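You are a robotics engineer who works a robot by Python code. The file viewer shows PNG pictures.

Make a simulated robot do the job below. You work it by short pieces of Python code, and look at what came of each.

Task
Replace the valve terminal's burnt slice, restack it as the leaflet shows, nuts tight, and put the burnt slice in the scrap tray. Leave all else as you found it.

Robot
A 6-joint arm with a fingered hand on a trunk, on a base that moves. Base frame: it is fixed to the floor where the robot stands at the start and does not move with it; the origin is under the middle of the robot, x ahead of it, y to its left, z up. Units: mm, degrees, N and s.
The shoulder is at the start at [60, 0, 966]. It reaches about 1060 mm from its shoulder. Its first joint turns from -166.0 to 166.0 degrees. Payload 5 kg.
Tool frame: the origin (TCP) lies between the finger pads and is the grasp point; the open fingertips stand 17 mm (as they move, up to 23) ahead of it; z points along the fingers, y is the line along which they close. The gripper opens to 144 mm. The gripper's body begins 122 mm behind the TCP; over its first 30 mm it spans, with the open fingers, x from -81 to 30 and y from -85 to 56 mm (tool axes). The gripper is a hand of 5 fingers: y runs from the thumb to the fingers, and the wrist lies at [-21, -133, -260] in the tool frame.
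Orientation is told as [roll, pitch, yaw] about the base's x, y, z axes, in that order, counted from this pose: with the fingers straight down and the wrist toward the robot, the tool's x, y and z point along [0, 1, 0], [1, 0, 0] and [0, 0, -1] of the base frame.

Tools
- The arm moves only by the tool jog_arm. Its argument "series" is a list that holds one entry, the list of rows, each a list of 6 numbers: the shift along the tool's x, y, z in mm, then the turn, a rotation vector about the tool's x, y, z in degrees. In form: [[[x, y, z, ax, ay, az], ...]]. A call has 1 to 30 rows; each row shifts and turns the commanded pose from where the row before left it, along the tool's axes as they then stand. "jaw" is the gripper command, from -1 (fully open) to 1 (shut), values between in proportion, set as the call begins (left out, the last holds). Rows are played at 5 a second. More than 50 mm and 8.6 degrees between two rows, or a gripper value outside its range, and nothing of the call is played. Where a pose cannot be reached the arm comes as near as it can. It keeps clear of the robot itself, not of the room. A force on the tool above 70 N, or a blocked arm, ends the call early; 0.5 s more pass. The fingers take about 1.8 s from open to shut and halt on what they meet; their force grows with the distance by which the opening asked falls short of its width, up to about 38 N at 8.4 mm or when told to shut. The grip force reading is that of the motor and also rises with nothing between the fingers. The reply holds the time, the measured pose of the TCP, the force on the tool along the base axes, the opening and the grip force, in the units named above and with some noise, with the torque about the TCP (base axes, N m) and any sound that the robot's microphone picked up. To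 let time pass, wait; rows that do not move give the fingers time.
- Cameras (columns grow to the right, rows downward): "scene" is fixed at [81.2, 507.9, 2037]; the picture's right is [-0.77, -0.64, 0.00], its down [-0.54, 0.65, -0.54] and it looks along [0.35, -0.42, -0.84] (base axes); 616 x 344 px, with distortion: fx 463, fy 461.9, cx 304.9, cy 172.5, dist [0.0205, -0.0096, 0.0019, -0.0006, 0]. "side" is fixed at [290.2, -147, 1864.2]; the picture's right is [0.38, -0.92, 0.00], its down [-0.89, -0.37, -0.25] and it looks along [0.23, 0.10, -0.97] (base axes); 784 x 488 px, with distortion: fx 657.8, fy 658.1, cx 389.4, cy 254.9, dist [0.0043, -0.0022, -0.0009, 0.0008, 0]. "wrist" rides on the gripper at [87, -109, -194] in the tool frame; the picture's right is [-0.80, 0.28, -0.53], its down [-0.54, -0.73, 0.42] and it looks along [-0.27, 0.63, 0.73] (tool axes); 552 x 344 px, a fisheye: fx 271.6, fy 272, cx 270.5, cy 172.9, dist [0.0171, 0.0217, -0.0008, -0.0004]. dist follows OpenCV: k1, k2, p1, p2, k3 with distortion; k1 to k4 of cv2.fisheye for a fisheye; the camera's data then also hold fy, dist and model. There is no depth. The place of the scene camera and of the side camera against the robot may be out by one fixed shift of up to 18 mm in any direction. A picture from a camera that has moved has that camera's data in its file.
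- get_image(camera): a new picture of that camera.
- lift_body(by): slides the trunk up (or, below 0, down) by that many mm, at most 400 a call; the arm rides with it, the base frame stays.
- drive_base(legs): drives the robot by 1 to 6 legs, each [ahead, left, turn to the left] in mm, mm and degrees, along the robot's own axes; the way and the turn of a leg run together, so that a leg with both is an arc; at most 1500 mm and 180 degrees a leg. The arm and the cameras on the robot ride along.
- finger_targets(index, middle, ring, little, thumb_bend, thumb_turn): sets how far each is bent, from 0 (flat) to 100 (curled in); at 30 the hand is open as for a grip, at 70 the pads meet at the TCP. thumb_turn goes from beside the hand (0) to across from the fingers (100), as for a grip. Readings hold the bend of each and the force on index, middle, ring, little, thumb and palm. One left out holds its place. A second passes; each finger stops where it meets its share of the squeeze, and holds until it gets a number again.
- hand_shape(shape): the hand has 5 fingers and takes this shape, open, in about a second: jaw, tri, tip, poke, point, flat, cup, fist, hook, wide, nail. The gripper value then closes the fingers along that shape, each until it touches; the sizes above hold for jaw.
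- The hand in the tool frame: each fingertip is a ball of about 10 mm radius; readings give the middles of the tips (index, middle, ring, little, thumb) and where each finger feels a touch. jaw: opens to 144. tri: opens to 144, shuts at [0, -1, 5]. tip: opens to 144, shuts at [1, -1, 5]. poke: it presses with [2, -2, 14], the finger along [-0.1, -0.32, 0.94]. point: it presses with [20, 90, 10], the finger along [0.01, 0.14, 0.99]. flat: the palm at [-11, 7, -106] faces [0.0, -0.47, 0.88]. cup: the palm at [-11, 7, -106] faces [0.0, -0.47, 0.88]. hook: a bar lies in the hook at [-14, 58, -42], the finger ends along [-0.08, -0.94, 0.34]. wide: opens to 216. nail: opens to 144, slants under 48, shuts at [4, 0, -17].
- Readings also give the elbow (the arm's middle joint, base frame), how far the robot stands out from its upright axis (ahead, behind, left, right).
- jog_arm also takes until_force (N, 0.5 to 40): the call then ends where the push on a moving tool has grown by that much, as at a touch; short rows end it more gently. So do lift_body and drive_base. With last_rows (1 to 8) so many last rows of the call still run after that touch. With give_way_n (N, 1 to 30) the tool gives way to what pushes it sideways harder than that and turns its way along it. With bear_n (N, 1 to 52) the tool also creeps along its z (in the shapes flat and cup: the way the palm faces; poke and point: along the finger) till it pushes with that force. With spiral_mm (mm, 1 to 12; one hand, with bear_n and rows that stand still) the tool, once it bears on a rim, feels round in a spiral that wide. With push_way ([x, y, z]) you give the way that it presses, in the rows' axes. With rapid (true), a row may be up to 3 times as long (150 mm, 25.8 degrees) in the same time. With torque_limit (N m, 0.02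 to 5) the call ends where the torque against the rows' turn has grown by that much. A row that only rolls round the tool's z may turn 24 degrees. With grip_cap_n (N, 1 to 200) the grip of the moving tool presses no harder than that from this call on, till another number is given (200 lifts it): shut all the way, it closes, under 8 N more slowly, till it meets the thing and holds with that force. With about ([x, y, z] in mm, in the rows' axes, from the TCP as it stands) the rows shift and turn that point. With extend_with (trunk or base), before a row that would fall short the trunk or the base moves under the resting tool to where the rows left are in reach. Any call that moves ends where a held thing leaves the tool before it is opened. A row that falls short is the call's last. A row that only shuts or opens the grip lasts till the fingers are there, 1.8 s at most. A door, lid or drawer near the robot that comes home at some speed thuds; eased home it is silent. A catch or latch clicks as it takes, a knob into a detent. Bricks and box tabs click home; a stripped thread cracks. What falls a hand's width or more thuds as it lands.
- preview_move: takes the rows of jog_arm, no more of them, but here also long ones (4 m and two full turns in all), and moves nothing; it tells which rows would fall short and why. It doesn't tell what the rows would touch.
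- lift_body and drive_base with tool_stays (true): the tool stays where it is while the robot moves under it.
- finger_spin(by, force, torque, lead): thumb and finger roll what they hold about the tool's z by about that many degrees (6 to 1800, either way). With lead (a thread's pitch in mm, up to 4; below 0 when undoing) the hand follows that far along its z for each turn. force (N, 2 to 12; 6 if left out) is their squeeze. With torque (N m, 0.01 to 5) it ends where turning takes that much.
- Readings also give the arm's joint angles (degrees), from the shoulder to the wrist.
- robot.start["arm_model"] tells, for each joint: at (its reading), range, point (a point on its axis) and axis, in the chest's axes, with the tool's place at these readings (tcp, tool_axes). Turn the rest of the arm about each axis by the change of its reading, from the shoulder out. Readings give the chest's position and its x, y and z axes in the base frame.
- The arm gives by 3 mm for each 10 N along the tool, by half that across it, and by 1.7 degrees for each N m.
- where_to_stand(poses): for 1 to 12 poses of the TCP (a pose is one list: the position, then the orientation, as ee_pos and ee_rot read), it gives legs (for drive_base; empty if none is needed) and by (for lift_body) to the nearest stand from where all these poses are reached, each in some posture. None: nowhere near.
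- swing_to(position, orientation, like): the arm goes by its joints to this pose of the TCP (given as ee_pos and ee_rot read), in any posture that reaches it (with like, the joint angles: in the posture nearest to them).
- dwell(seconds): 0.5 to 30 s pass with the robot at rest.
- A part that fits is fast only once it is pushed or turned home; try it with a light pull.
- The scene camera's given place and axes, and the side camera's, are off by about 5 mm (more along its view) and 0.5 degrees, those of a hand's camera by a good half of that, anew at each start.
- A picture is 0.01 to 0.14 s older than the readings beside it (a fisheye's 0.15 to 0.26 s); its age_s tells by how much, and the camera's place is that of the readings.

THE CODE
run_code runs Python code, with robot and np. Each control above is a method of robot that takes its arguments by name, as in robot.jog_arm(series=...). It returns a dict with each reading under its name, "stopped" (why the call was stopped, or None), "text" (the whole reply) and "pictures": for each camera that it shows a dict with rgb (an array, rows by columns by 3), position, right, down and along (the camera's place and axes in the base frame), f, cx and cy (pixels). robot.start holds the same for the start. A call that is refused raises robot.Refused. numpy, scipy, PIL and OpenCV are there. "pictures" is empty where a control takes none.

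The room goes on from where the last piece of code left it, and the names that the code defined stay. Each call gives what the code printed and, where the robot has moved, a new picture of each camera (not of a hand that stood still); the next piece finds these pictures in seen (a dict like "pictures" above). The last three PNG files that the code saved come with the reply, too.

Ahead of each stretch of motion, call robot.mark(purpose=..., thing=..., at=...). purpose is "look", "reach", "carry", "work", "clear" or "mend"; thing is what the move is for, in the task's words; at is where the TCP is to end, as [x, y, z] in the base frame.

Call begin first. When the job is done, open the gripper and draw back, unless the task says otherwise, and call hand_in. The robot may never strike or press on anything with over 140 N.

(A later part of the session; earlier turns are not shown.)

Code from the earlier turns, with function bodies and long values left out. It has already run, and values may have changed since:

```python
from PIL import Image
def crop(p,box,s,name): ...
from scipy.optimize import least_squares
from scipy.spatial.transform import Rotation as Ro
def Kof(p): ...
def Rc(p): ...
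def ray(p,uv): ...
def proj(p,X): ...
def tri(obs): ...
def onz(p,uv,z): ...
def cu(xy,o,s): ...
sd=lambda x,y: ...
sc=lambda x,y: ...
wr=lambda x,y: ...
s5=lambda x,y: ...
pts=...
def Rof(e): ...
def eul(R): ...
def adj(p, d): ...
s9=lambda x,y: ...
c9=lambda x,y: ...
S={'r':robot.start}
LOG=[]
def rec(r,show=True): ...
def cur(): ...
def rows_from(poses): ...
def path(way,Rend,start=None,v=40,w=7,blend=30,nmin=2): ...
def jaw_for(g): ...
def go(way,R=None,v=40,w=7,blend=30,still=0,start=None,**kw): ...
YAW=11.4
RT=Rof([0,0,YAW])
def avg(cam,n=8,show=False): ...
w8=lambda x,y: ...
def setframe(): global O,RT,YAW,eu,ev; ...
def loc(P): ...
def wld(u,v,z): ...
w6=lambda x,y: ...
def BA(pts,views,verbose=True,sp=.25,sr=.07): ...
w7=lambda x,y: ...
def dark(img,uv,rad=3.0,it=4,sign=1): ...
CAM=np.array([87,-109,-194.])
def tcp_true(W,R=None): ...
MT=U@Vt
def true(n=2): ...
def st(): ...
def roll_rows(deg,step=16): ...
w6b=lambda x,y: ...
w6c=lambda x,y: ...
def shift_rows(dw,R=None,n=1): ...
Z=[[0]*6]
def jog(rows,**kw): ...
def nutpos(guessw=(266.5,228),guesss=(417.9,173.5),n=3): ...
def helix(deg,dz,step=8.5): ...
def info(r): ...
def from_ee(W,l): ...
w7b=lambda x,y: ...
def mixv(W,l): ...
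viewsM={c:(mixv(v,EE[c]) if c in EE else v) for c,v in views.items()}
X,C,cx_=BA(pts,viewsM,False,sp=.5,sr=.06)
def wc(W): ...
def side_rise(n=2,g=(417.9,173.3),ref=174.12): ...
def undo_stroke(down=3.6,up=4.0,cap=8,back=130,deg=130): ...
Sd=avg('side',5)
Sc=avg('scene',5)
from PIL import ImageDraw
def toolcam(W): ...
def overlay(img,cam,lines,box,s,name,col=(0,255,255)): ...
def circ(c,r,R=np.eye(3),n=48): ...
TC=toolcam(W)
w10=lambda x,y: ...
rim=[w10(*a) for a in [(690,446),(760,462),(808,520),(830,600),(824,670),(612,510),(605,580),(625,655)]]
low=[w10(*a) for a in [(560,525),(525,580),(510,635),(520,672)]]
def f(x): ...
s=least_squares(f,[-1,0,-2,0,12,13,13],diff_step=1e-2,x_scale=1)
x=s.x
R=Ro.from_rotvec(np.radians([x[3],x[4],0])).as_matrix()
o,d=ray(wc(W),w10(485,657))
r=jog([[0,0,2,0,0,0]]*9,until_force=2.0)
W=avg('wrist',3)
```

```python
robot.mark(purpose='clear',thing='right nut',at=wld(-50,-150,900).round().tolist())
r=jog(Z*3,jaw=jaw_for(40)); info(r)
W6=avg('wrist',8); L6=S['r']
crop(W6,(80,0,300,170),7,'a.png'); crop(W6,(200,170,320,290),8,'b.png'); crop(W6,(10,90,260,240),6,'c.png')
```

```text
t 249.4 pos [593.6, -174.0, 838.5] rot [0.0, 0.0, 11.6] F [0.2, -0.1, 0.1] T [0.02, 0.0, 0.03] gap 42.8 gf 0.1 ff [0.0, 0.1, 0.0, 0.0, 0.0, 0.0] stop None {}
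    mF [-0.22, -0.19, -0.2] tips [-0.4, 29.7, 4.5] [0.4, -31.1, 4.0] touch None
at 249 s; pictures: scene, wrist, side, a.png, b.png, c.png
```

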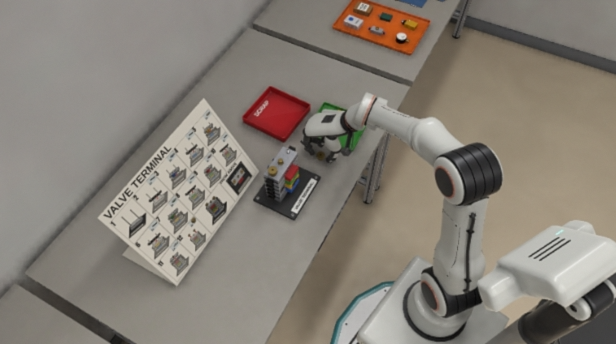

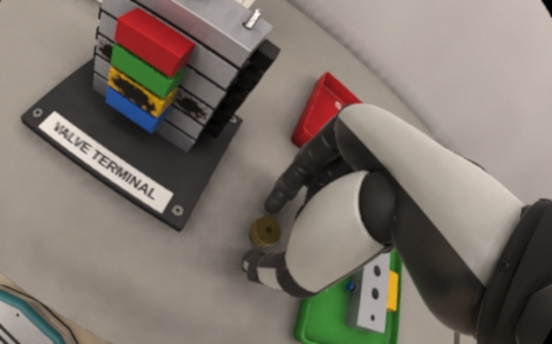

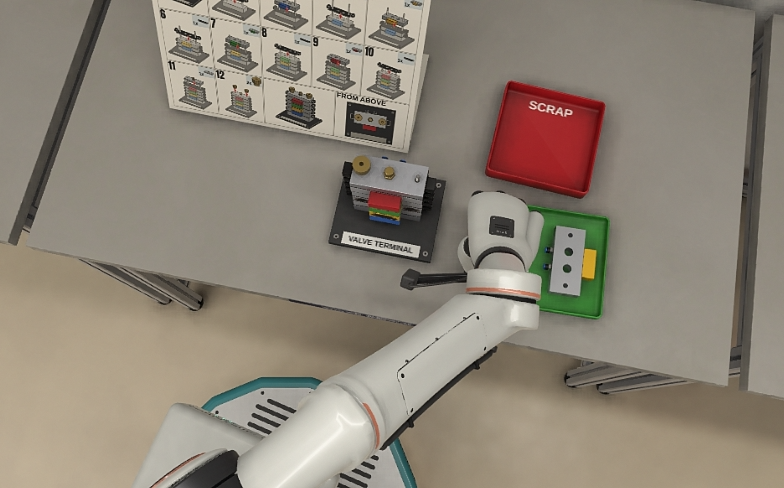

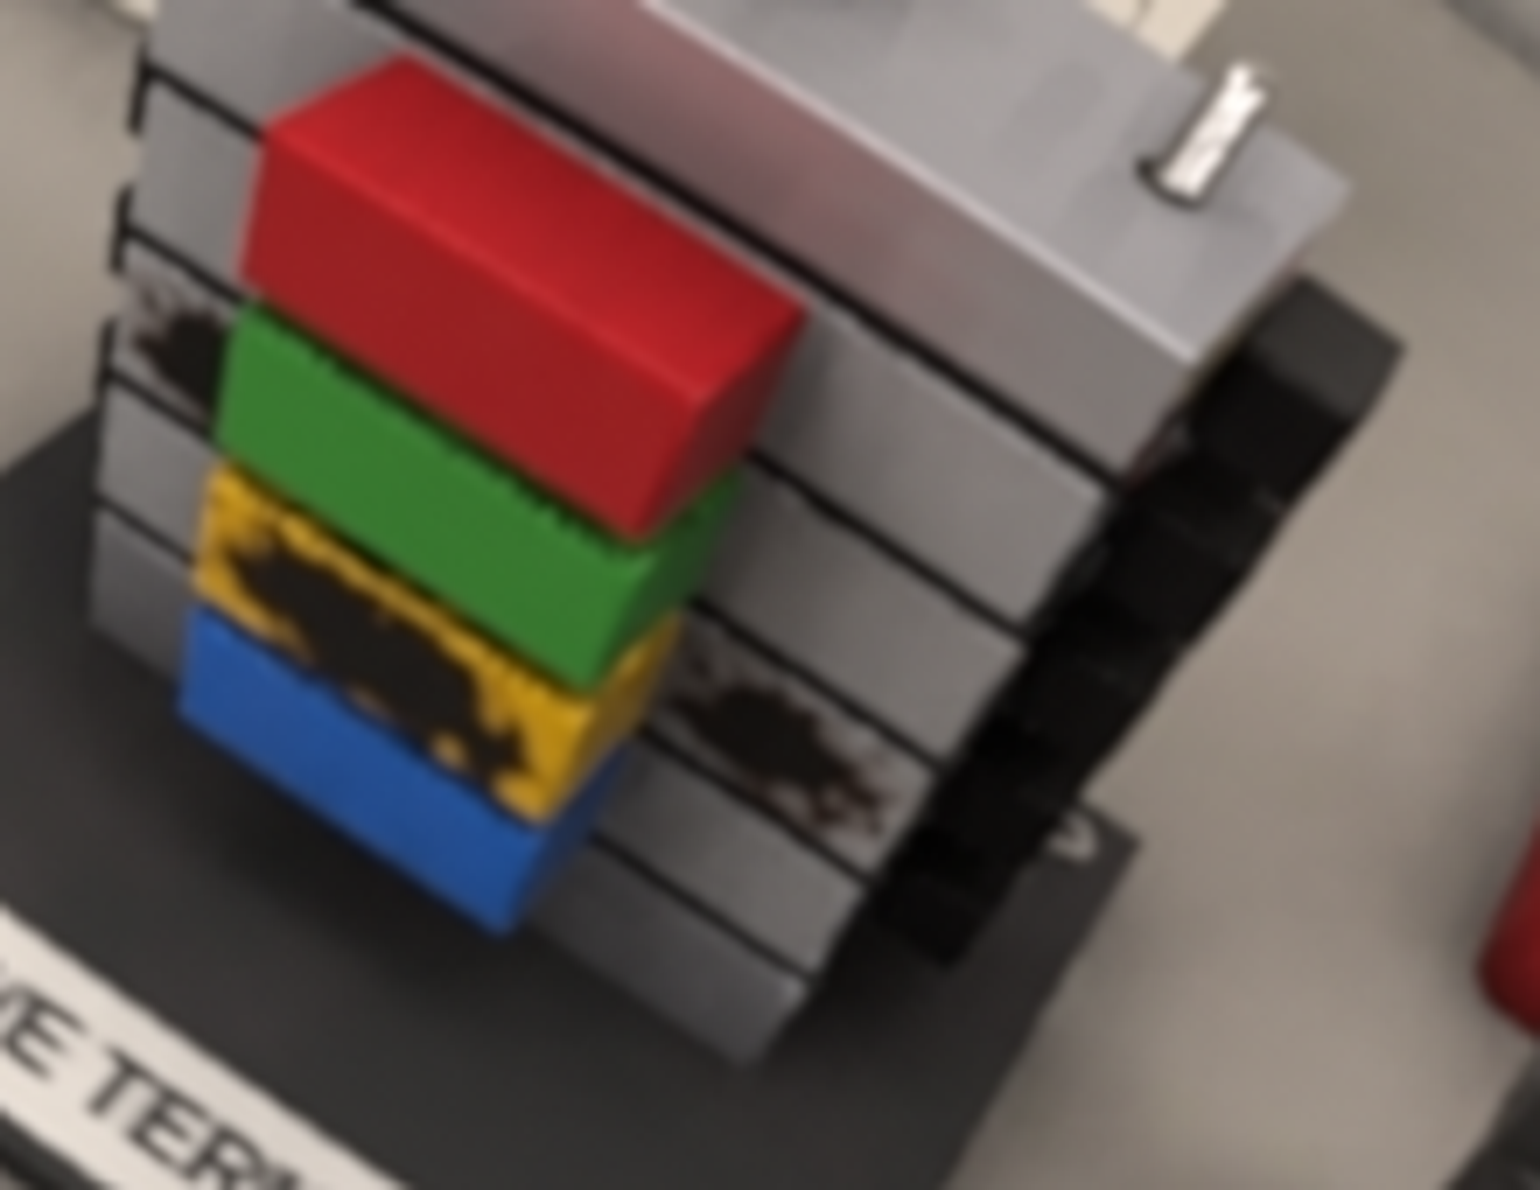

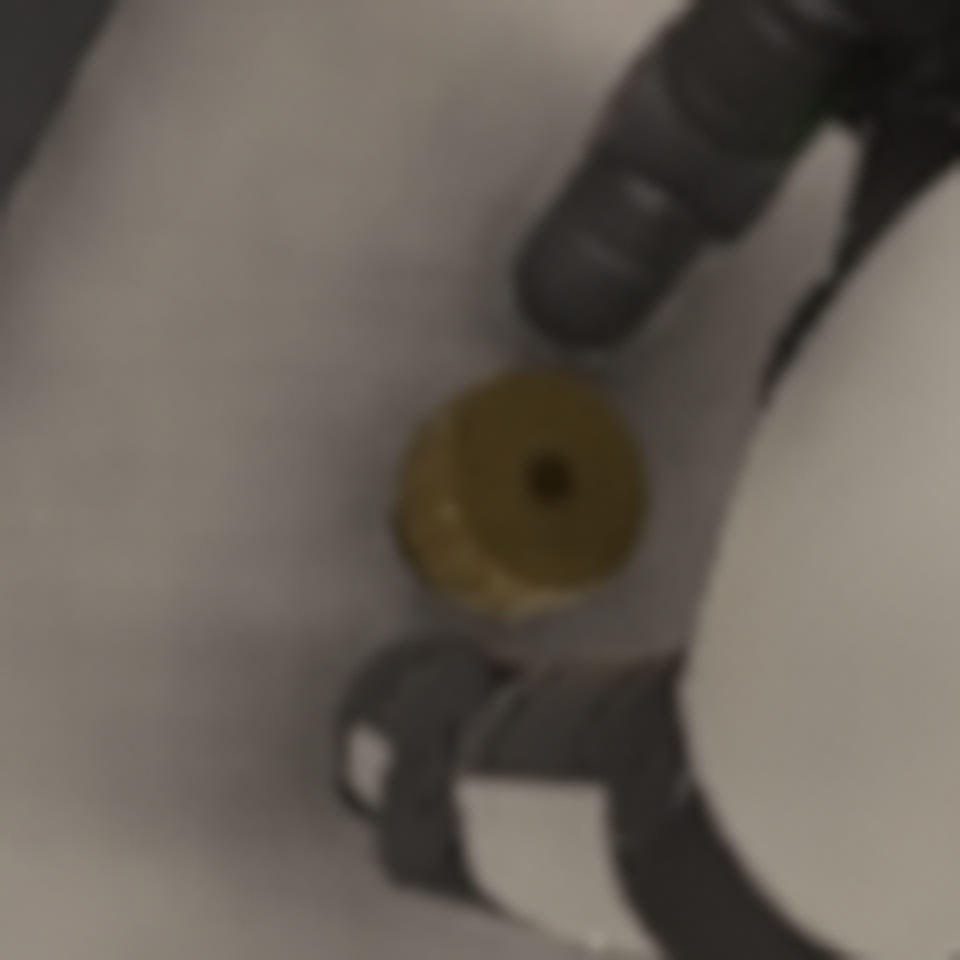

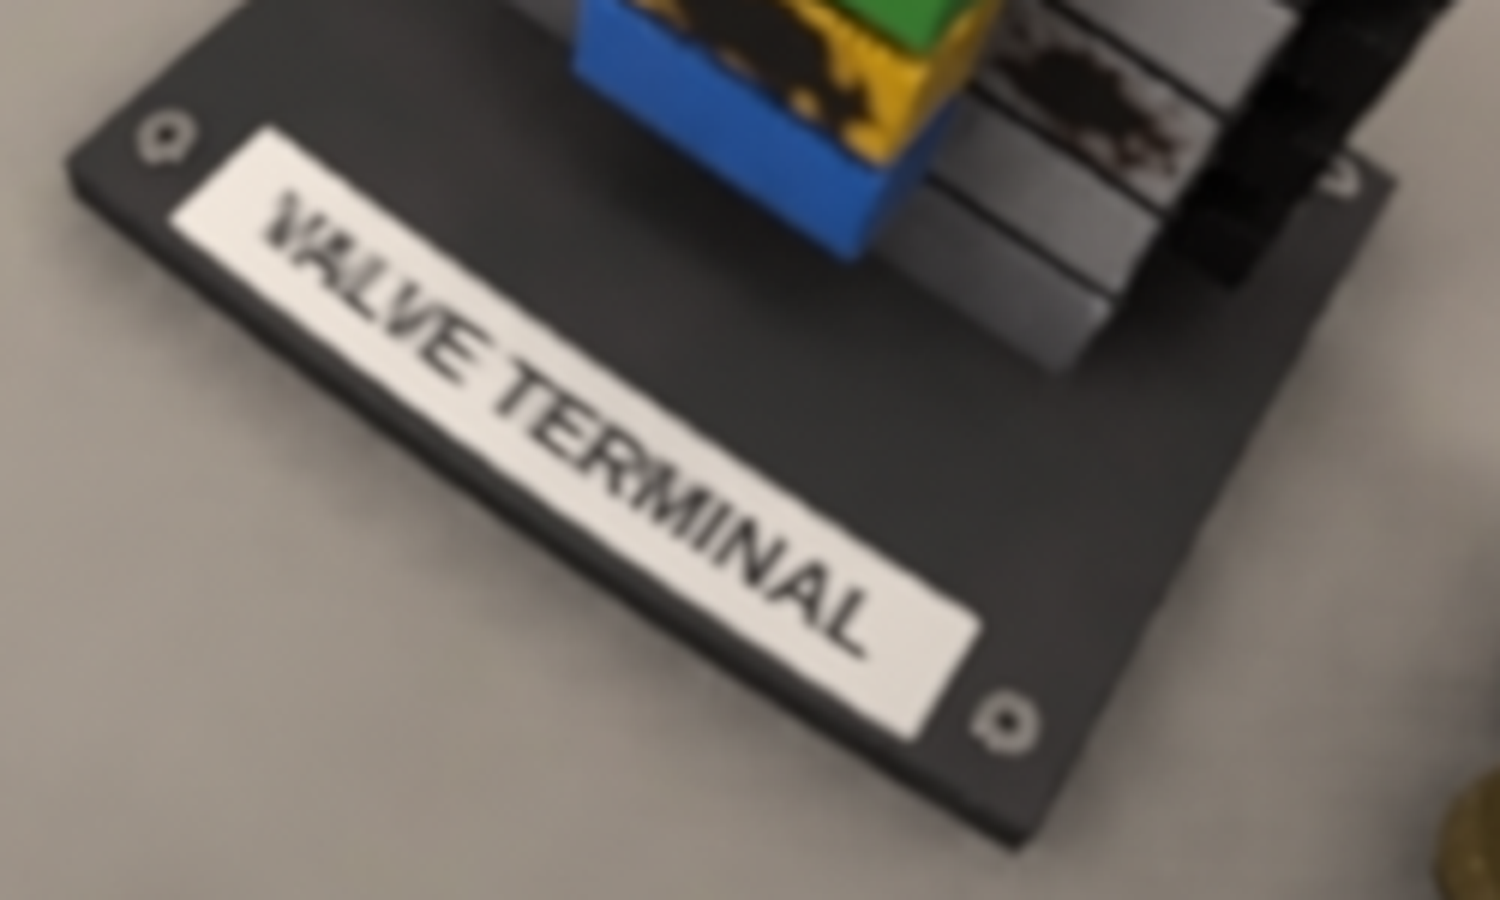

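```python
viewsM['w6']=mixv(W6,L6)
pts['FL']['w6']=cu((166,136),(10,90),6); pts['FR']['w6']=cu((1006,722),(10,90),6)
X,C,cx_=BA(pts,viewsM,False,sp=.5,sr=.06); setframe(); print(O,YAW,loc(X['nutL']),cx_[15:21])
for n in ('FL','FR','BR','BL','epFL','epFR','newfar','newnear'): print(n,loc(X[n]))
def onpl(p,uv,ax,val):
    o,d=ray(p,uv); ol=loc(o); dl=np.array([d@eu,d@ev,d[2]]); return ol+dl*(val-ol[ax])/dl[ax]
g=lambda x,y:cu((x,y),(80,0),7); c6=C['w6']
for nm,xy in dict(epTop=(1192,362),epBot=(1122,478),redTop=(1110,495),g4=(1025,640),g3=(940,772),g2=(868,882),g1=(810,985),base=(750,1070),g4L=(148,68),g3L=(122,230),g2L=(105,372),g1L=(97,500),baseL=(88,625)).items(): print(nm,onpl(c6,g(*xy),0,-24.3))
for nm,xy in dict(redTL=(265,135),redTR=(697,400),redBR=(635,543),grBR=(585,695),yBR=(540,820),bBR=(500,938)).items(): print(nm,onpl(c6,g(*xy),0,-44.5))
for nm,xy in dict(rodtip=(1245,72),rodbase=(1178,183)).items(): print(nm,onpl(c6,g(*xy),0,0))
for nm,xy in dict(tabOB=(1405,347),tabOF=(1340,420),tabIF=(1235,352),tabIB=(1303,272)).items(): print(nm,[onpl(c6,g(*xy),2,z) for z in (936,940,944)])
print(onpl(c6,g(1295,505),0,-11),onpl(c6,g(945,968),0,-11))
print('w4 tab',[onpl(C['w4'],w6c(*xy),2,940) for xy in [(297,975),(365,925),(440,1040),(378,1085)]])
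NUT1=onz(c6,dark(W6['rgb'],cu((549,479),(200,170),8),3.2),841.0); print('nut1',loc(NUT1))
```

```text
[614.08 -16.22   0.  ] 11.381744423205982 [  0.    41.99 969.06] [-1.93  1.48 -2.74  0.01 -0.11  0.27]
FL [-75.92  74.17 826.26]
FR [-75.79 -74.03 826.28]
BR [ 44.32 -73.94 826.3 ]
BL [ 44.18  74.4  826.57]
epFL [-23.61  54.47 946.98]
epFR [-23.53 -53.85 946.98]
newfar [  -2.83 -297.29  838.6 ]
newnear [ -86.73 -300.48  838.59]
epTop [-24.3  -54.01 947.99]
epBot [-24.3  -54.72 934.19]
redTop [-24.3  -54.69 931.94]
g4 [-24.3  -55.63 912.42]
g3 [-24.3  -55.71 891.26]
g2 [-24.3  -55.48 870.66]
g1 [-24.3  -56.01 849.24]
base [-24.3  -55.04 827.27]
g4L [-24.3   54.99 911.78]
g3L [-24.3   55.26 890.52]
g2L [-24.3   55.27 869.71]
g1L [-24.3   54.61 849.06]
baseL [-24.3   54.62 825.74]
redTL [-44.5   23.78 929.82]
redTR [-44.5  -23.04 931.21]
redBR [-44.5  -22.8  913.86]
grBR [-44.5  -23.64 893.46]
yBR [-44.5  -23.74 873.3 ]
bBR [-44.5  -23.87 851.02]
rodtip [  0.   -41.17 961.6 ]
rodbase [  0.   -41.72 948.47]
tabOB [array([ 24.5 , -68.73, 936.  ]), array([ 16.67, -68.48, 940.  ]), array([  8.83, -68.24, 944.  ])]
tabOF [array([  3.24, -67.55, 936.  ]), array([ -3.71, -67.35, 940.  ]), array([-10.66, -67.15, 944.  ])]
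tabIF [array([  1.89, -55.27, 936.  ]), array([ -5.01, -55.58, 940.  ]), array([-11.9 , -55.89, 944.  ])]
tabIB [array([ 24.44, -55.11, 936.  ]), array([ 16.61, -55.43, 940.  ]), array([  8.78, -55.75, 944.  ])]
[-11.   -68.74 933.89] [-11.   -68.59 849.99]
w4 tab [array([  7.68,  69.35, 940.  ]), array([  8.48,  57.62, 940.  ]), array([-10.01,  57.75, 940.  ]), array([-10.35,  68.42, 940.  ])]
nut1 [ -55.13 -148.71  841.  ]
at 249 s; pictures: none, as the robot has not moved
```

```python
robot.mark(purpose='reach',thing='left nut',at=wld(0,42,969).round().tolist())
RS=Rof([0,0,YAW-65])
p,R=cur()
r=go([p+[0,0,160],wld(0,42,1025),wld(0,42,990)+[1.2,.4,0]],RS,v=40,w=8,blend=[70,30],jaw=jaw_for(40))
r=go(wld(0,42,969)+[1.2,.4,0],RS,v=10,still=2)
W=avg('wrist',4); TC=toolcam(W)
def in_tool(uv,zt):
    return onz(TC,uv,zt)
b=dark(W['rgb'],(266.5,229),3.5); print(b,in_tool(b,r['ee_pos'][2]-969.1)); info(r)
crop(W,(170,150,340,310),7,'a.png')
```

```text
t 252.6 pos [608.8, 27.5, 988.4] rot [-0.1, -0.2, -53.9] F [-0.4, 0.5, -0.4] T [0.01, -0.01, 0.02] gap 42.8 gf 0.0 ff [0.1, 0.0, 0.1, 0.0, 0.1, 0.0] stop None {}
t 253.8 pos [606.5, 25.6, 970.8] rot [0.0, 0.2, -53.4] F [-0.9, -0.2, 3.6] T [-0.22, 0.01, -0.1] gap 43.0 gf 0.1 ff [0.0, 0.1, 0.1, 0.0, 0.1, 0.1] stop None {}
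[268.39 228.92] [ 0.   -0.19  1.7 ]
    mF [-0.23, -0.4, 0.65] tips [-0.4, 29.7, 4.5] [0.4, -31.1, 4.0] touch None
at 254 s; pictures: scene, wrist, side, a.png
```

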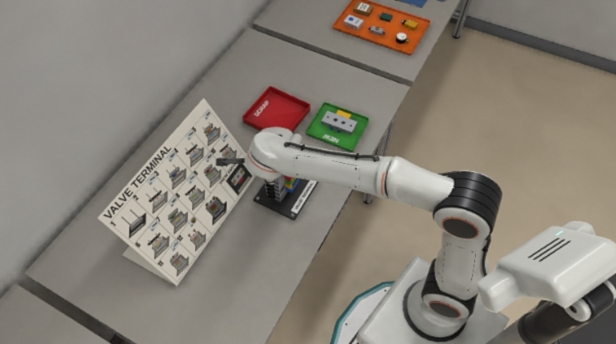

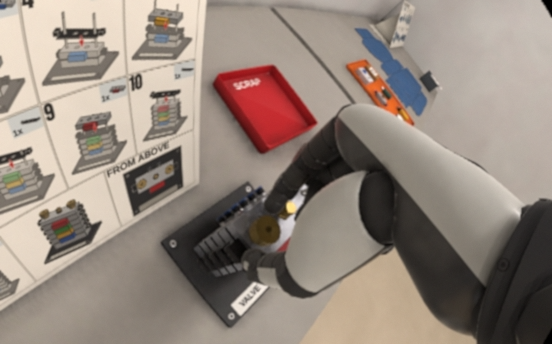

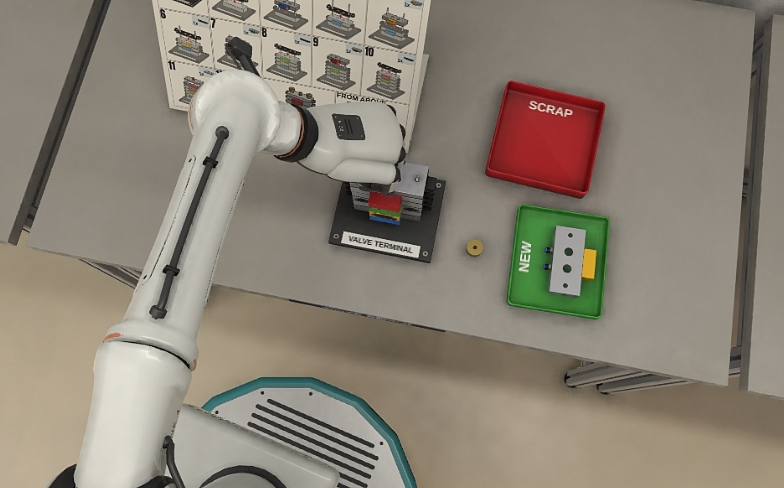

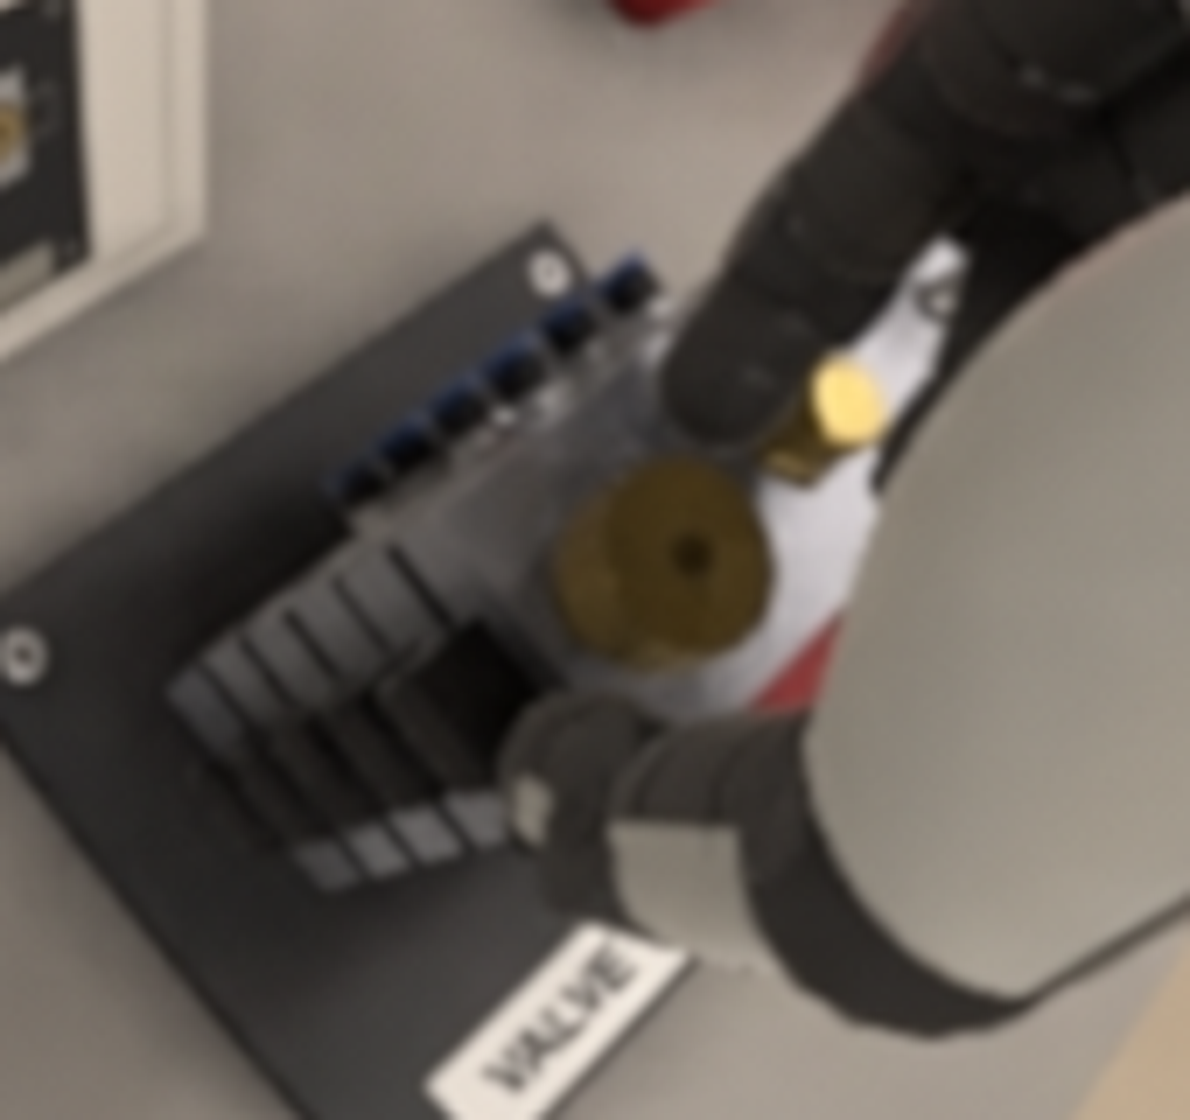

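```python
def apply_rows(p,R,rows):
    for a in rows:
        p=p+R@np.array(a[:3]); R=R@Ro.from_rotvec(np.radians(a[3:])).as_matrix()
    return p,R
S['cmd']=cur()
def jog(rows,**kw):
    r=rec(robot.jog_arm(series=[rows],**kw))
    S['cmd']=cur() if (r['stopped'] or 'bear_n' in kw or 'give_way_n' in kw) else apply_rows(*S['cmd'],rows)
    return r
def go(way,R=None,v=40,w=8,blend=30,still=0,pre=[],**kw):
    if np.ndim(way)==1: way=[way]
    st_=apply_rows(*S['cmd'],pre)
    return jog(pre+path(way,st_[1] if R is None else R,start=st_,v=v,w=w,blend=blend)+Z*still,**kw)
robot.mark(purpose='work',thing='left nut',at=wld(0,42,974).round().tolist())
r=jog([[0,0,2,0,0,0]])
r=jog(Z+[[0,0,0,0,0,-3]]*2+Z*2,jaw=1,grip_cap_n=14); info(r)
r=jog([[0,0,0,0,0,-4]]*3+Z*2); info(r)
W=avg('wrist',3); crop(W,(200,170,320,290),8,'a.png')
```

```text
t 254.5 pos [606.5, 25.1, 970.1] rot [-0.1, 0.0, -53.5] F [-0.5, -1.3, 3.9] T [0.06, 0.0, 0.03] gap 43.6 gf 0.0 ff [0.1, 0.1, 0.0, 0.0, 0.0, 0.1] stop None {}
t 257.3 pos [607.6, 24.3, 969.7] rot [0.4, -0.1, -47.7] F [-0.9, -0.6, 8.9] T [0.56, -0.2, 0.03] gap 13.5 gf 13.6 ff [8.7, 0.1, 0.0, 0.1, 13.6, 0.0] stop None {}
    mF [-0.27, -0.47, 6.03] tips [2.6, 15.2, 4.9] [-4.5, -18.5, 4.1] touch [[2.5, 11.6, 5.5], None, None, None, [-1.6, -12.8, 3.7]]
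t 258.6 pos [606.3, 24.7, 970.5] rot [0.2, -0.2, -35.5] F [1.2, -1.5, 5.1] T [0.16, 0.43, 0.12] gap 11.5 gf 13.7 ff [8.7, 0.0, 0.0, 0.0, 14.6, 0.0] stop None {}
    mF [-0.01, -0.73, 6.03] tips [1.6, 14.7, 6.0] [-2.3, -18.4, 4.2] touch [[0.1, 11.2, 5.8], None, None, None, [-1.8, -12.3, 4.8]]
at 259 s; pictures: scene, wrist, side, a.png
```

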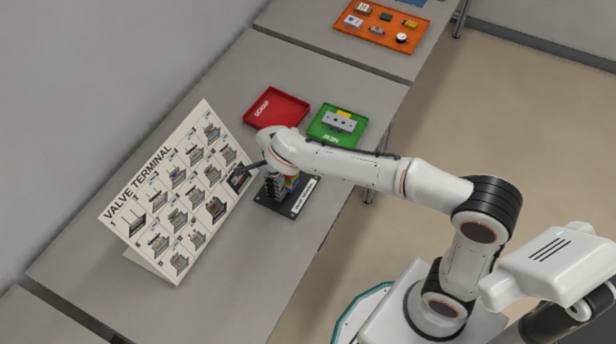

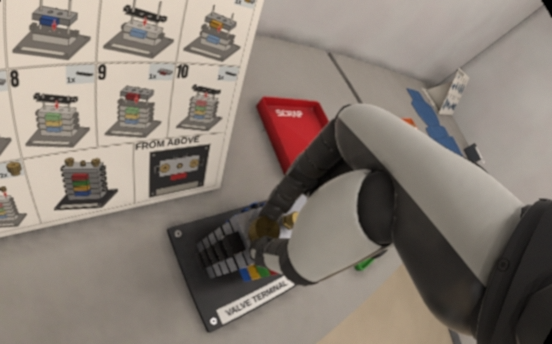

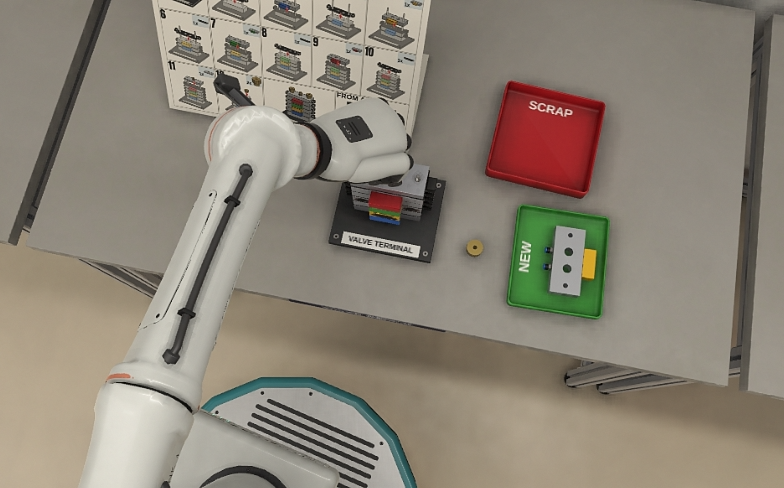

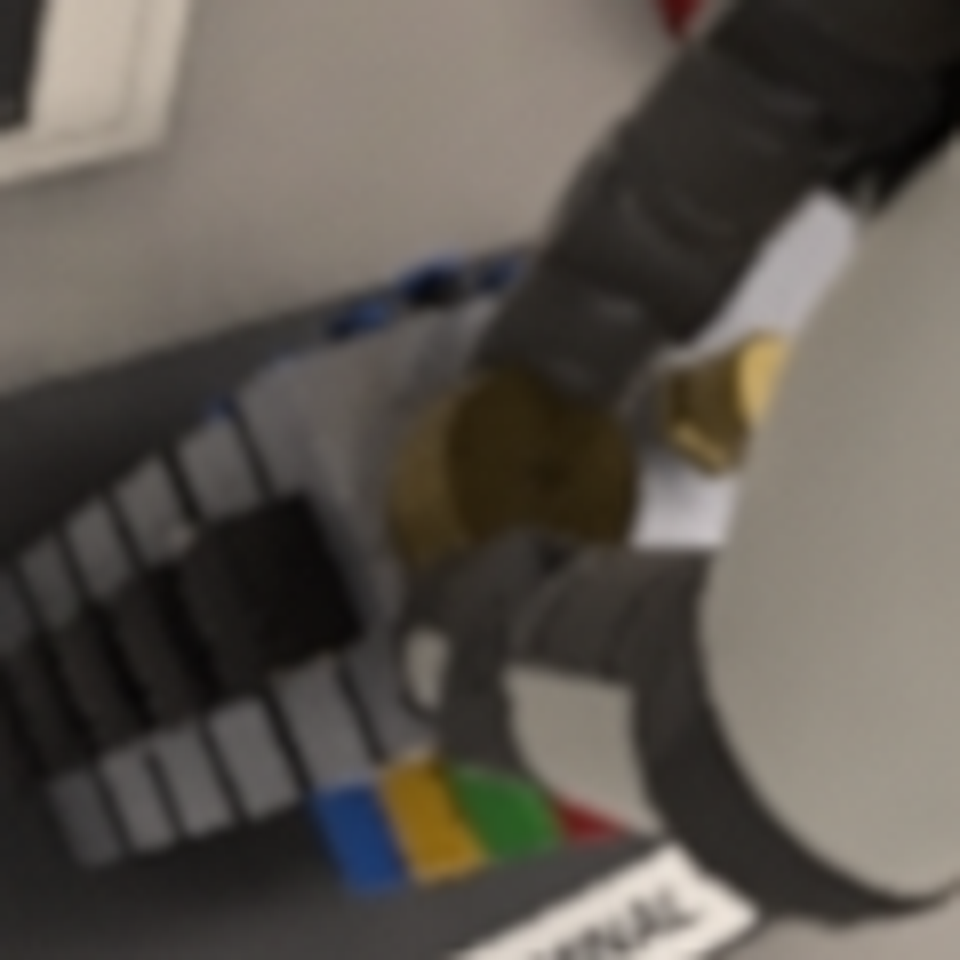

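```python
r=jog(helix(-112,-4.5)+Z*3); info(r)
def undo_stroke(down=5.2,up=5.5,cap=8,back=130,deg=130):
    jog(Z+[[0,0,down,0,0,0]]+roll_rows(back,20),jaw=jaw_for(34))
    r=jog(Z+helix(-deg,-up)+Z*3,jaw=1,grip_cap_n=cap); info(r); return r
Sd=avg('side',3); crop(Sd,(320,120,420,210),12,'b.png')
print(side_rise(g=(360.9,163.3),ref=163.35))
W=avg('wrist',3); crop(W,(200,170,320,290),8,'a.png')
print(loc(S['cmd'][0]),eul(S['cmd'][1]),r['joint angles'])
```

```text
t 262.3 pos [607.1, 24.4, 971.0] rot [0.0, -0.2, 76.4] F [-1.6, 1.5, 0.2] T [0.05, 0.01, -0.05] gap 9.2 gf 13.6 ff [14.6, 0.1, 0.1, 0.0, 13.3, 0.0] stop None {}
    mF [-0.97, 0.95, -0.31] tips [1.0, 16.0, 5.4] [-0.6, -15.5, 3.7] touch [[1.8, 13.1, 6.5], None, None, None, [-0.5, -11.5, 3.1]]
(array([360.81, 163.58]), np.float64(-0.8280711388354459))
[  0.83  42.49 973.3 ] [ 0.15 -0.13 76.6 ] [11.7, 16.7, 0.0, 87.3, 10.4, 93.0, -125.0]
at 262 s; pictures: scene, wrist, side, b.png, a.png
```

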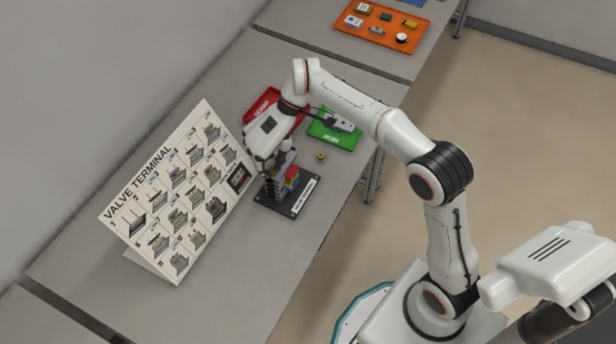

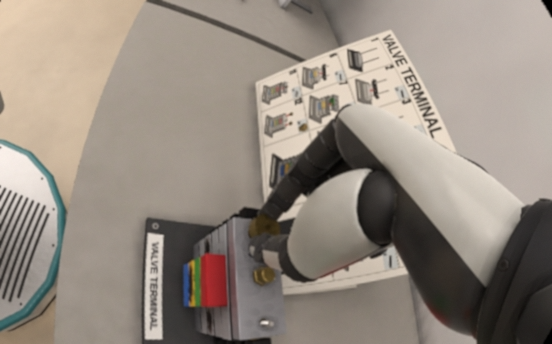

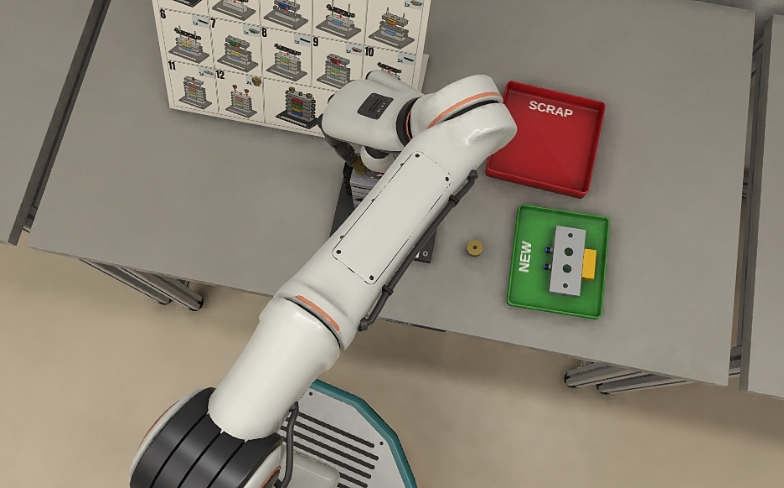

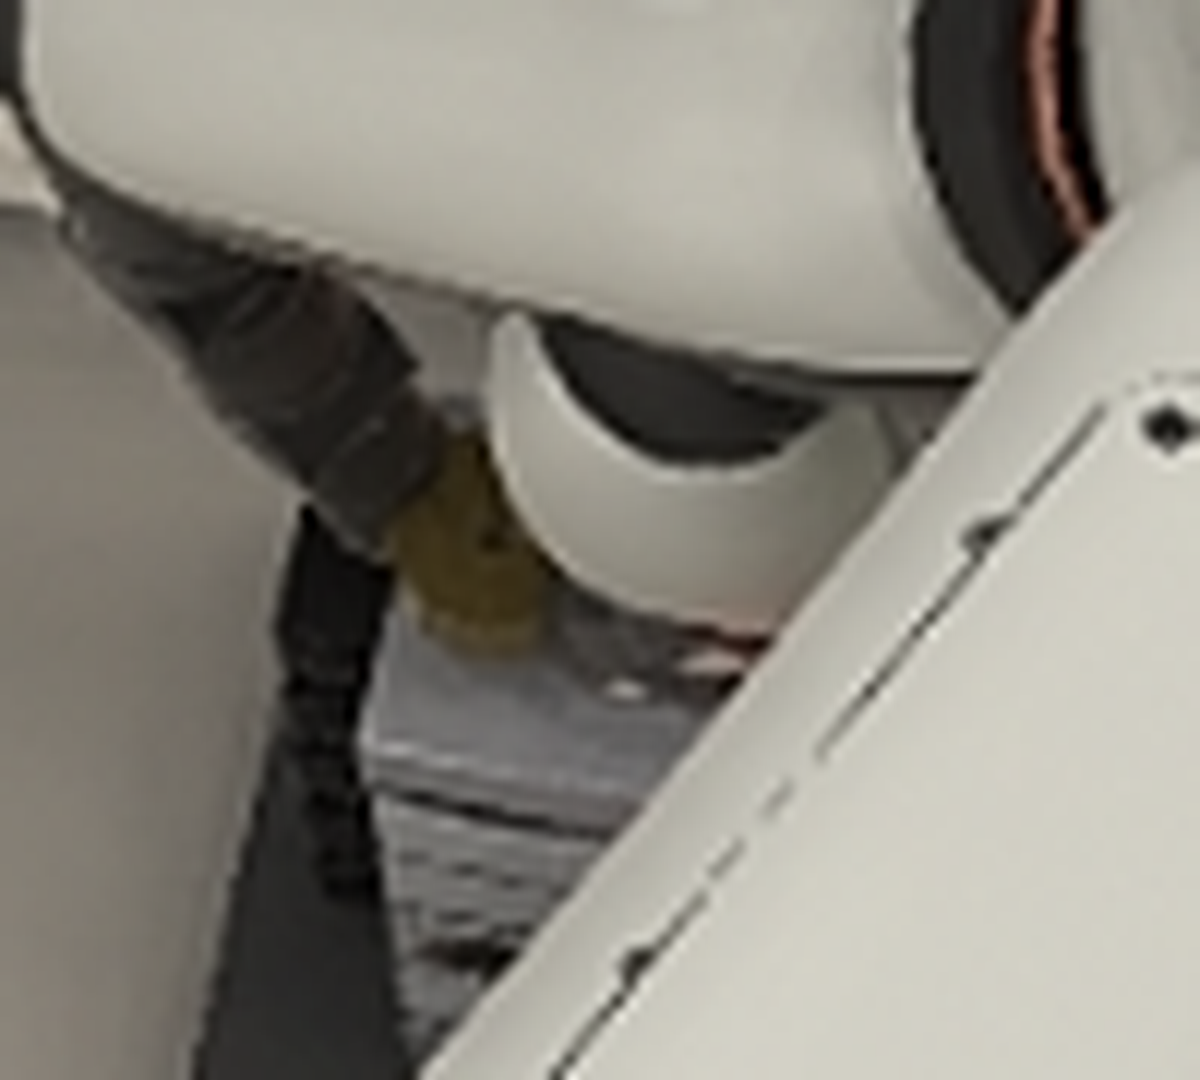

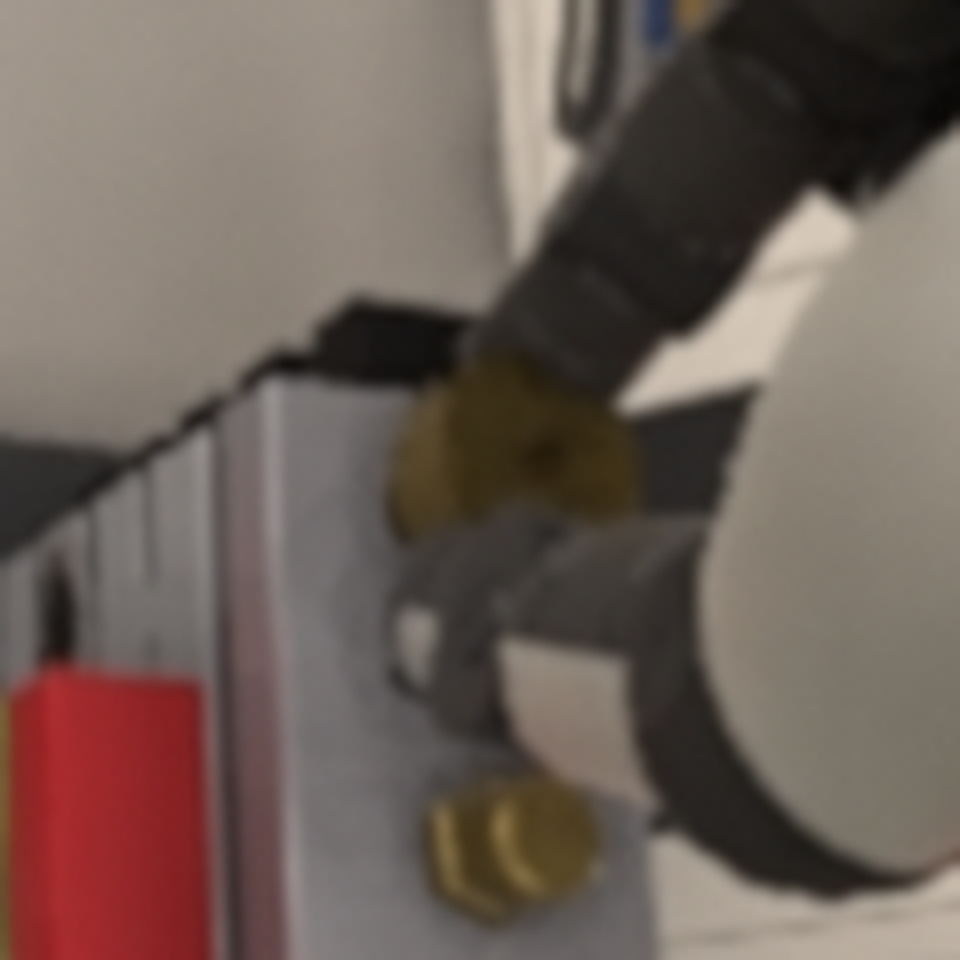

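```python
def brass(img,uv,rad):
    # centroid of brass-coloured pixels near uv
    a=img.astype(float); m=(a[...,0]-a[...,2])/(a.sum(2)+10); ys,xs=np.mgrid[:a.shape[0],:a.shape[1]]
    w=np.clip((m-.08)/.1,0,1)*(np.hypot(xs-uv[0],ys-uv[1])<rad); return np.array([(w*xs).sum(),(w*ys).sum()])/w.sum()
def relnut():
    W=avg('wrist',3); h=dark(W['rgb'],(267.5,227.5),3.2); s=brass(W['rgb'],(264,275),14); return W,h,s,h-s
print(relnut()[1:]); NL=1
for i in range(6):
    r=undo_stroke(down=4.5 if i==0 else 5.15); NL+=1
    W,*m=relnut(); print('   ',NL,m)
    if r['stopped']: break
crop(W,(200,170,320,290),8,'a.png')
```

```text
(array([267.75, 226.4 ]), array([263.54, 274.98]), array([  4.21, -48.59]))
t 266.4 pos [614.1, 29.3, 968.6] rot [1.5, -0.3, -52.3] F [26.0, 9.4, -2.4] T [0.25, -0.37, 0.95] gap 37.2 gf 0.1 ff [27.0, 0.0, 0.0, 0.1, 0.2, 0.1] stop None {}
t 275.5 pos [607.6, 25.1, 972.1] rot [0.1, 0.0, 76.2] F [9.3, 6.1, 0.5] T [0.03, -0.08, 0.01] gap 11.7 gf 8.1 ff [11.9, 0.0, 0.1, 0.0, 6.6, 0.0] stop None {}
    mF [9.15, 4.49, -0.02] tips [1.4, 18.9, 8.5] [-1.5, -21.9, 3.9] touch [[-1.5, 12.5, 7.5], None, None, None, [0.0, -13.5, 4.6]]
    2 [array([266.69, 228.02]), array([261.42, 278.93]), array([  5.27, -50.92])]
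t 280.2 pos [615.7, 29.7, 969.4] rot [1.4, -0.4, -51.8] F [25.3, 8.4, -2.4] T [0.28, -0.39, 0.94] gap 37.0 gf 0.1 ff [26.4, 0.0, 0.0, 0.0, 0.1, 0.0] stop None {}
t 289.7 pos [606.2, 23.5, 971.2] rot [0.1, 0.0, 76.0] F [-0.5, -0.8, -1.5] T [-0.02, 0.02, -0.05] gap 26.3 gf 7.3 ff [4.7, 0.1, 0.0, 0.1, 6.5, 0.1] stop None {}
    mF [-1.48, -1.05, -0.91] tips [1.2, 20.1, 5.7] [3.3, -19.0, 3.8] touch [[2.1, 13.9, 5.1], None, None, None, [2.2, -10.9, 4.2]]
    3 [array([269., 226.]), array([263.95, 276.83]), array([  5.04, -50.83])]
t 293.4 pos [614.8, 29.4, 968.4] rot [1.4, -0.6, -51.9] F [25.8, 10.3, -0.7] T [0.2, -0.44, 0.95] gap 36.3 gf 7.5 ff [28.2, 0.0, 0.1, 0.1, 2.4, 0.0] stop None {}
t 302.5 pos [604.6, 24.7, 969.9] rot [0.2, -0.2, 75.9] F [-3.2, 0.1, 1.1] T [-0.01, 0.0, -0.02] gap 25.8 gf 8.1 ff [4.5, 0.0, 0.0, 0.0, 6.1, 0.0] stop None {}
    mF [-4.53, 0.84, -0.26] tips [1.4, 21.2, 5.3] [3.8, -20.6, 3.9] touch [[-0.8, 12.5, 4.9], None, None, None, [1.2, -11.7, 4.1]]
    4 [array([270.15, 227.31]), array([264.72, 278.57]), array([  5.43, -51.25])]
t 307.3 pos [615.3, 29.7, 968.1] rot [1.3, -0.3, -52.1] F [23.9, 8.7, -1.4] T [0.15, -0.4, 0.83] gap 37.7 gf 7.9 ff [25.5, 0.1, 0.1, 0.0, 2.3, 0.0] stop None {}
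t 315.2 pos [607.1, 24.1, 970.1] rot [-0.1, 0.0, 27.0] F [-0.7, -1.7, 0.8] T [-0.03, -0.04, -0.04] gap 27.6 gf 7.6 ff [4.8, 0.0, 0.1, 0.1, 5.6, 0.0] stop stopped in row 13: the held thing left the tool; the commanded pose is now the measured one {}
    mF None tips [0.1, 23.9, 4.9] [4.2, -19.7, 3.6] touch [[3.7, 25.5, 16.8], None, None, None, [3.5, -10.9, 3.1]]
    5 [array([269.05, 225.68]), array([259.76, 279.72]), array([  9.29, -54.04])]
at 315 s; pictures: scene, wrist, side, a.png
```

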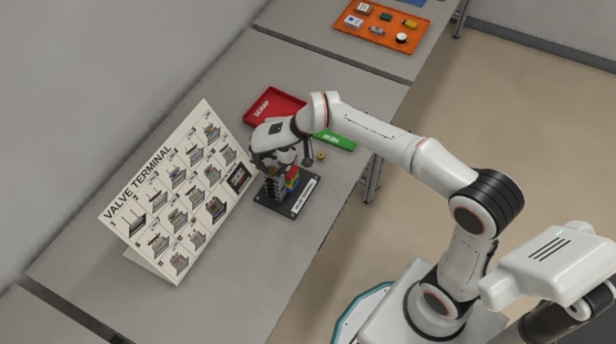

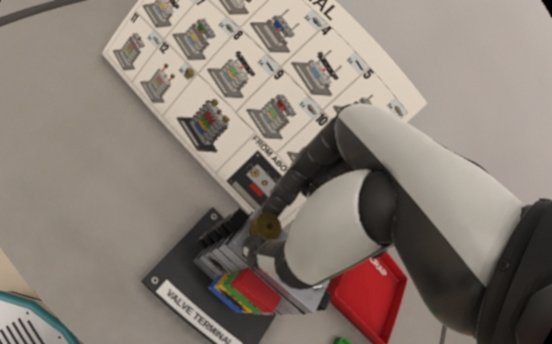

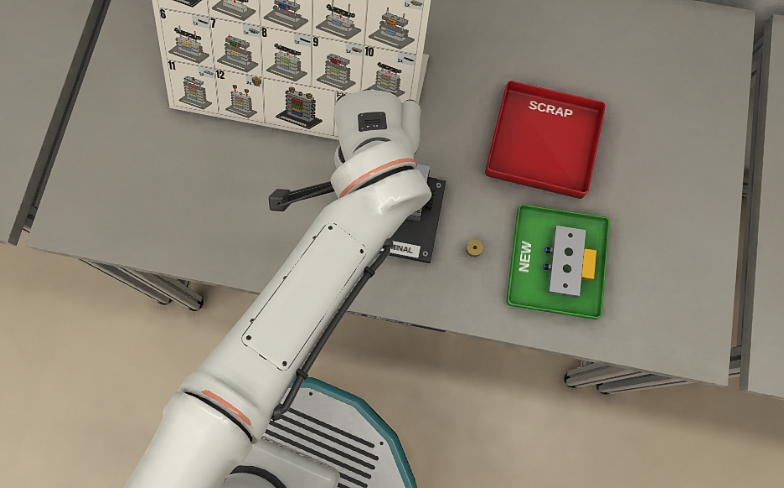

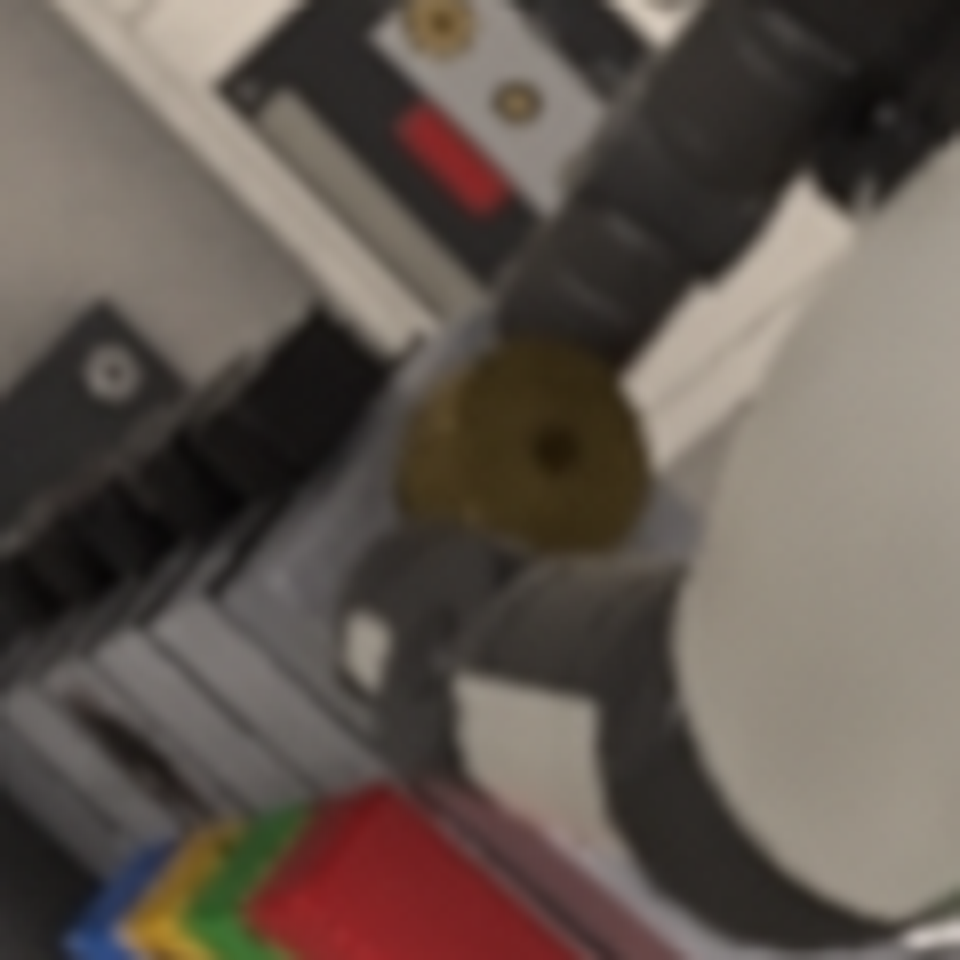

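```python
print(r['text'])
W=avg('wrist',6); Sc=avg('scene',8)
crop(W,(130,150,350,344),7,'a.png'); crop(Sc,(240,120,330,220),13,'b.png')
for l in LOG[-9:]: print(l['time'],l['ee_pos'],l['fingertips'][0],l['fingertips'][4],l.get('touch'),l['bend'])
```

```text
time: 315.2
ee_pos: [607.1, 24.1, 970.1]
ee_rot: [-0.1, 0.0, 27.0]
force: [-0.7, -1.7, 0.8]
wrist_torque: [-0.03, -0.04, -0.04]
finger_gap: 27.6
grasp_force: 7.6
shape: tip
bend: [62.0, 100.0, 100.0, 100.0, 63.0, 100.0]
finger forces: [4.8, 0.0, 0.1, 0.1, 5.6, 0.0]
fingertips: [[0.1, 23.9, 4.9], [-11.3, -2.9, -83.6], [-35.7, -6.1, -93.6], [-52.2, -7.4, -100.0], [4.2, -19.7, 3.6]]
touch: [[3.7, 25.5, 16.8], -, -, -, [3.5, -10.9, 3.1]]
joint angles: [7.2, -0.4, 0.0, 108.3, 15.7, 51.1, -64.0]
elbow: [95.9, -5.5, 1321.7]
joints allow a turn about the tool's z of: [170.0, -90.0]
trunk travel left (down, up): [-375.0, 215.0]
robot x, y, heading: [2.6, 0.7, 0.1]
stands out: [679.0, 319.0, 319.0, 319.0]
chest position: [-0.3, 0.1, 966.0]
chest axes: [[1.0, -0.0002, -0.0008], [0.0002, 1.0, -0.0002], [0.0008, 0.0002, 1.0]]
stopped in row 13: the held thing left the tool; the commanded pose is now the measured one
262.3 [607.1, 24.4, 971.0] [1.0, 16.0, 5.4] [-0.6, -15.5, 3.7] [[1.8, 13.1, 6.5], None, None, None, [-0.5, -11.5, 3.1]] [65.0, 100.0, 100.0, 100.0, 68.0, 100.0]
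266.4 [614.1, 29.3, 968.6] [4.4, 33.2, 6.3] [-0.7, -28.7, 4.7] [[-3.4, 34.1, 17.0], None, None, None, None] [56.0, 93.0, 95.0, 96.0, 61.0, 100.0]
275.5 [607.6, 25.1, 972.1] [1.4, 18.9, 8.5] [-1.5, -21.9, 3.9] [[-1.5, 12.5, 7.5], None, None, None, [0.0, -13.5, 4.6]] [62.0, 100.0, 100.0, 100.0, 64.0, 100.0]
280.2 [615.7, 29.7, 969.4] [2.2, 34.2, 6.2] [0.5, -28.3, 3.5] [[-4.0, 36.0, 18.5], None, None, None, None] [56.0, 93.0, 95.0, 96.0, 60.0, 100.0]
289.7 [606.2, 23.5, 971.2] [1.2, 20.1, 5.7] [3.3, -19.0, 3.8] [[2.1, 13.9, 5.1], None, None, None, [2.2, -10.9, 4.2]] [64.0, 100.0, 100.0, 100.0, 64.0, 100.0]
293.4 [614.8, 29.4, 968.4] [4.1, 33.3, 6.7] [0.2, -21.9, 2.8] [[-3.2, 35.1, 16.9], None, None, None, [-2.9, -13.2, 2.9]] [57.0, 96.0, 98.0, 99.0, 62.0, 100.0]
302.5 [604.6, 24.7, 969.9] [1.4, 21.2, 5.3] [3.8, -20.6, 3.9] [[-0.8, 12.5, 4.9], None, None, None, [1.2, -11.7, 4.1]] [64.0, 100.0, 100.0, 100.0, 64.0, 100.0]
307.3 [615.3, 29.7, 968.1] [4.9, 33.2, 6.7] [1.3, -22.3, 3.0] [[-3.1, 35.2, 16.8], None, None, None, [-4.0, -13.6, 2.3]] [56.0, 97.0, 99.0, 100.0, 62.0, 100.0]
315.2 [607.1, 24.1, 970.1] [0.1, 23.9, 4.9] [4.2, -19.7, 3.6] [[3.7, 25.5, 16.8], None, None, None, [3.5, -10.9, 3.1]] [62.0, 100.0, 100.0, 100.0, 63.0, 100.0]
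at 315 s; pictures: a.png, b.png
```

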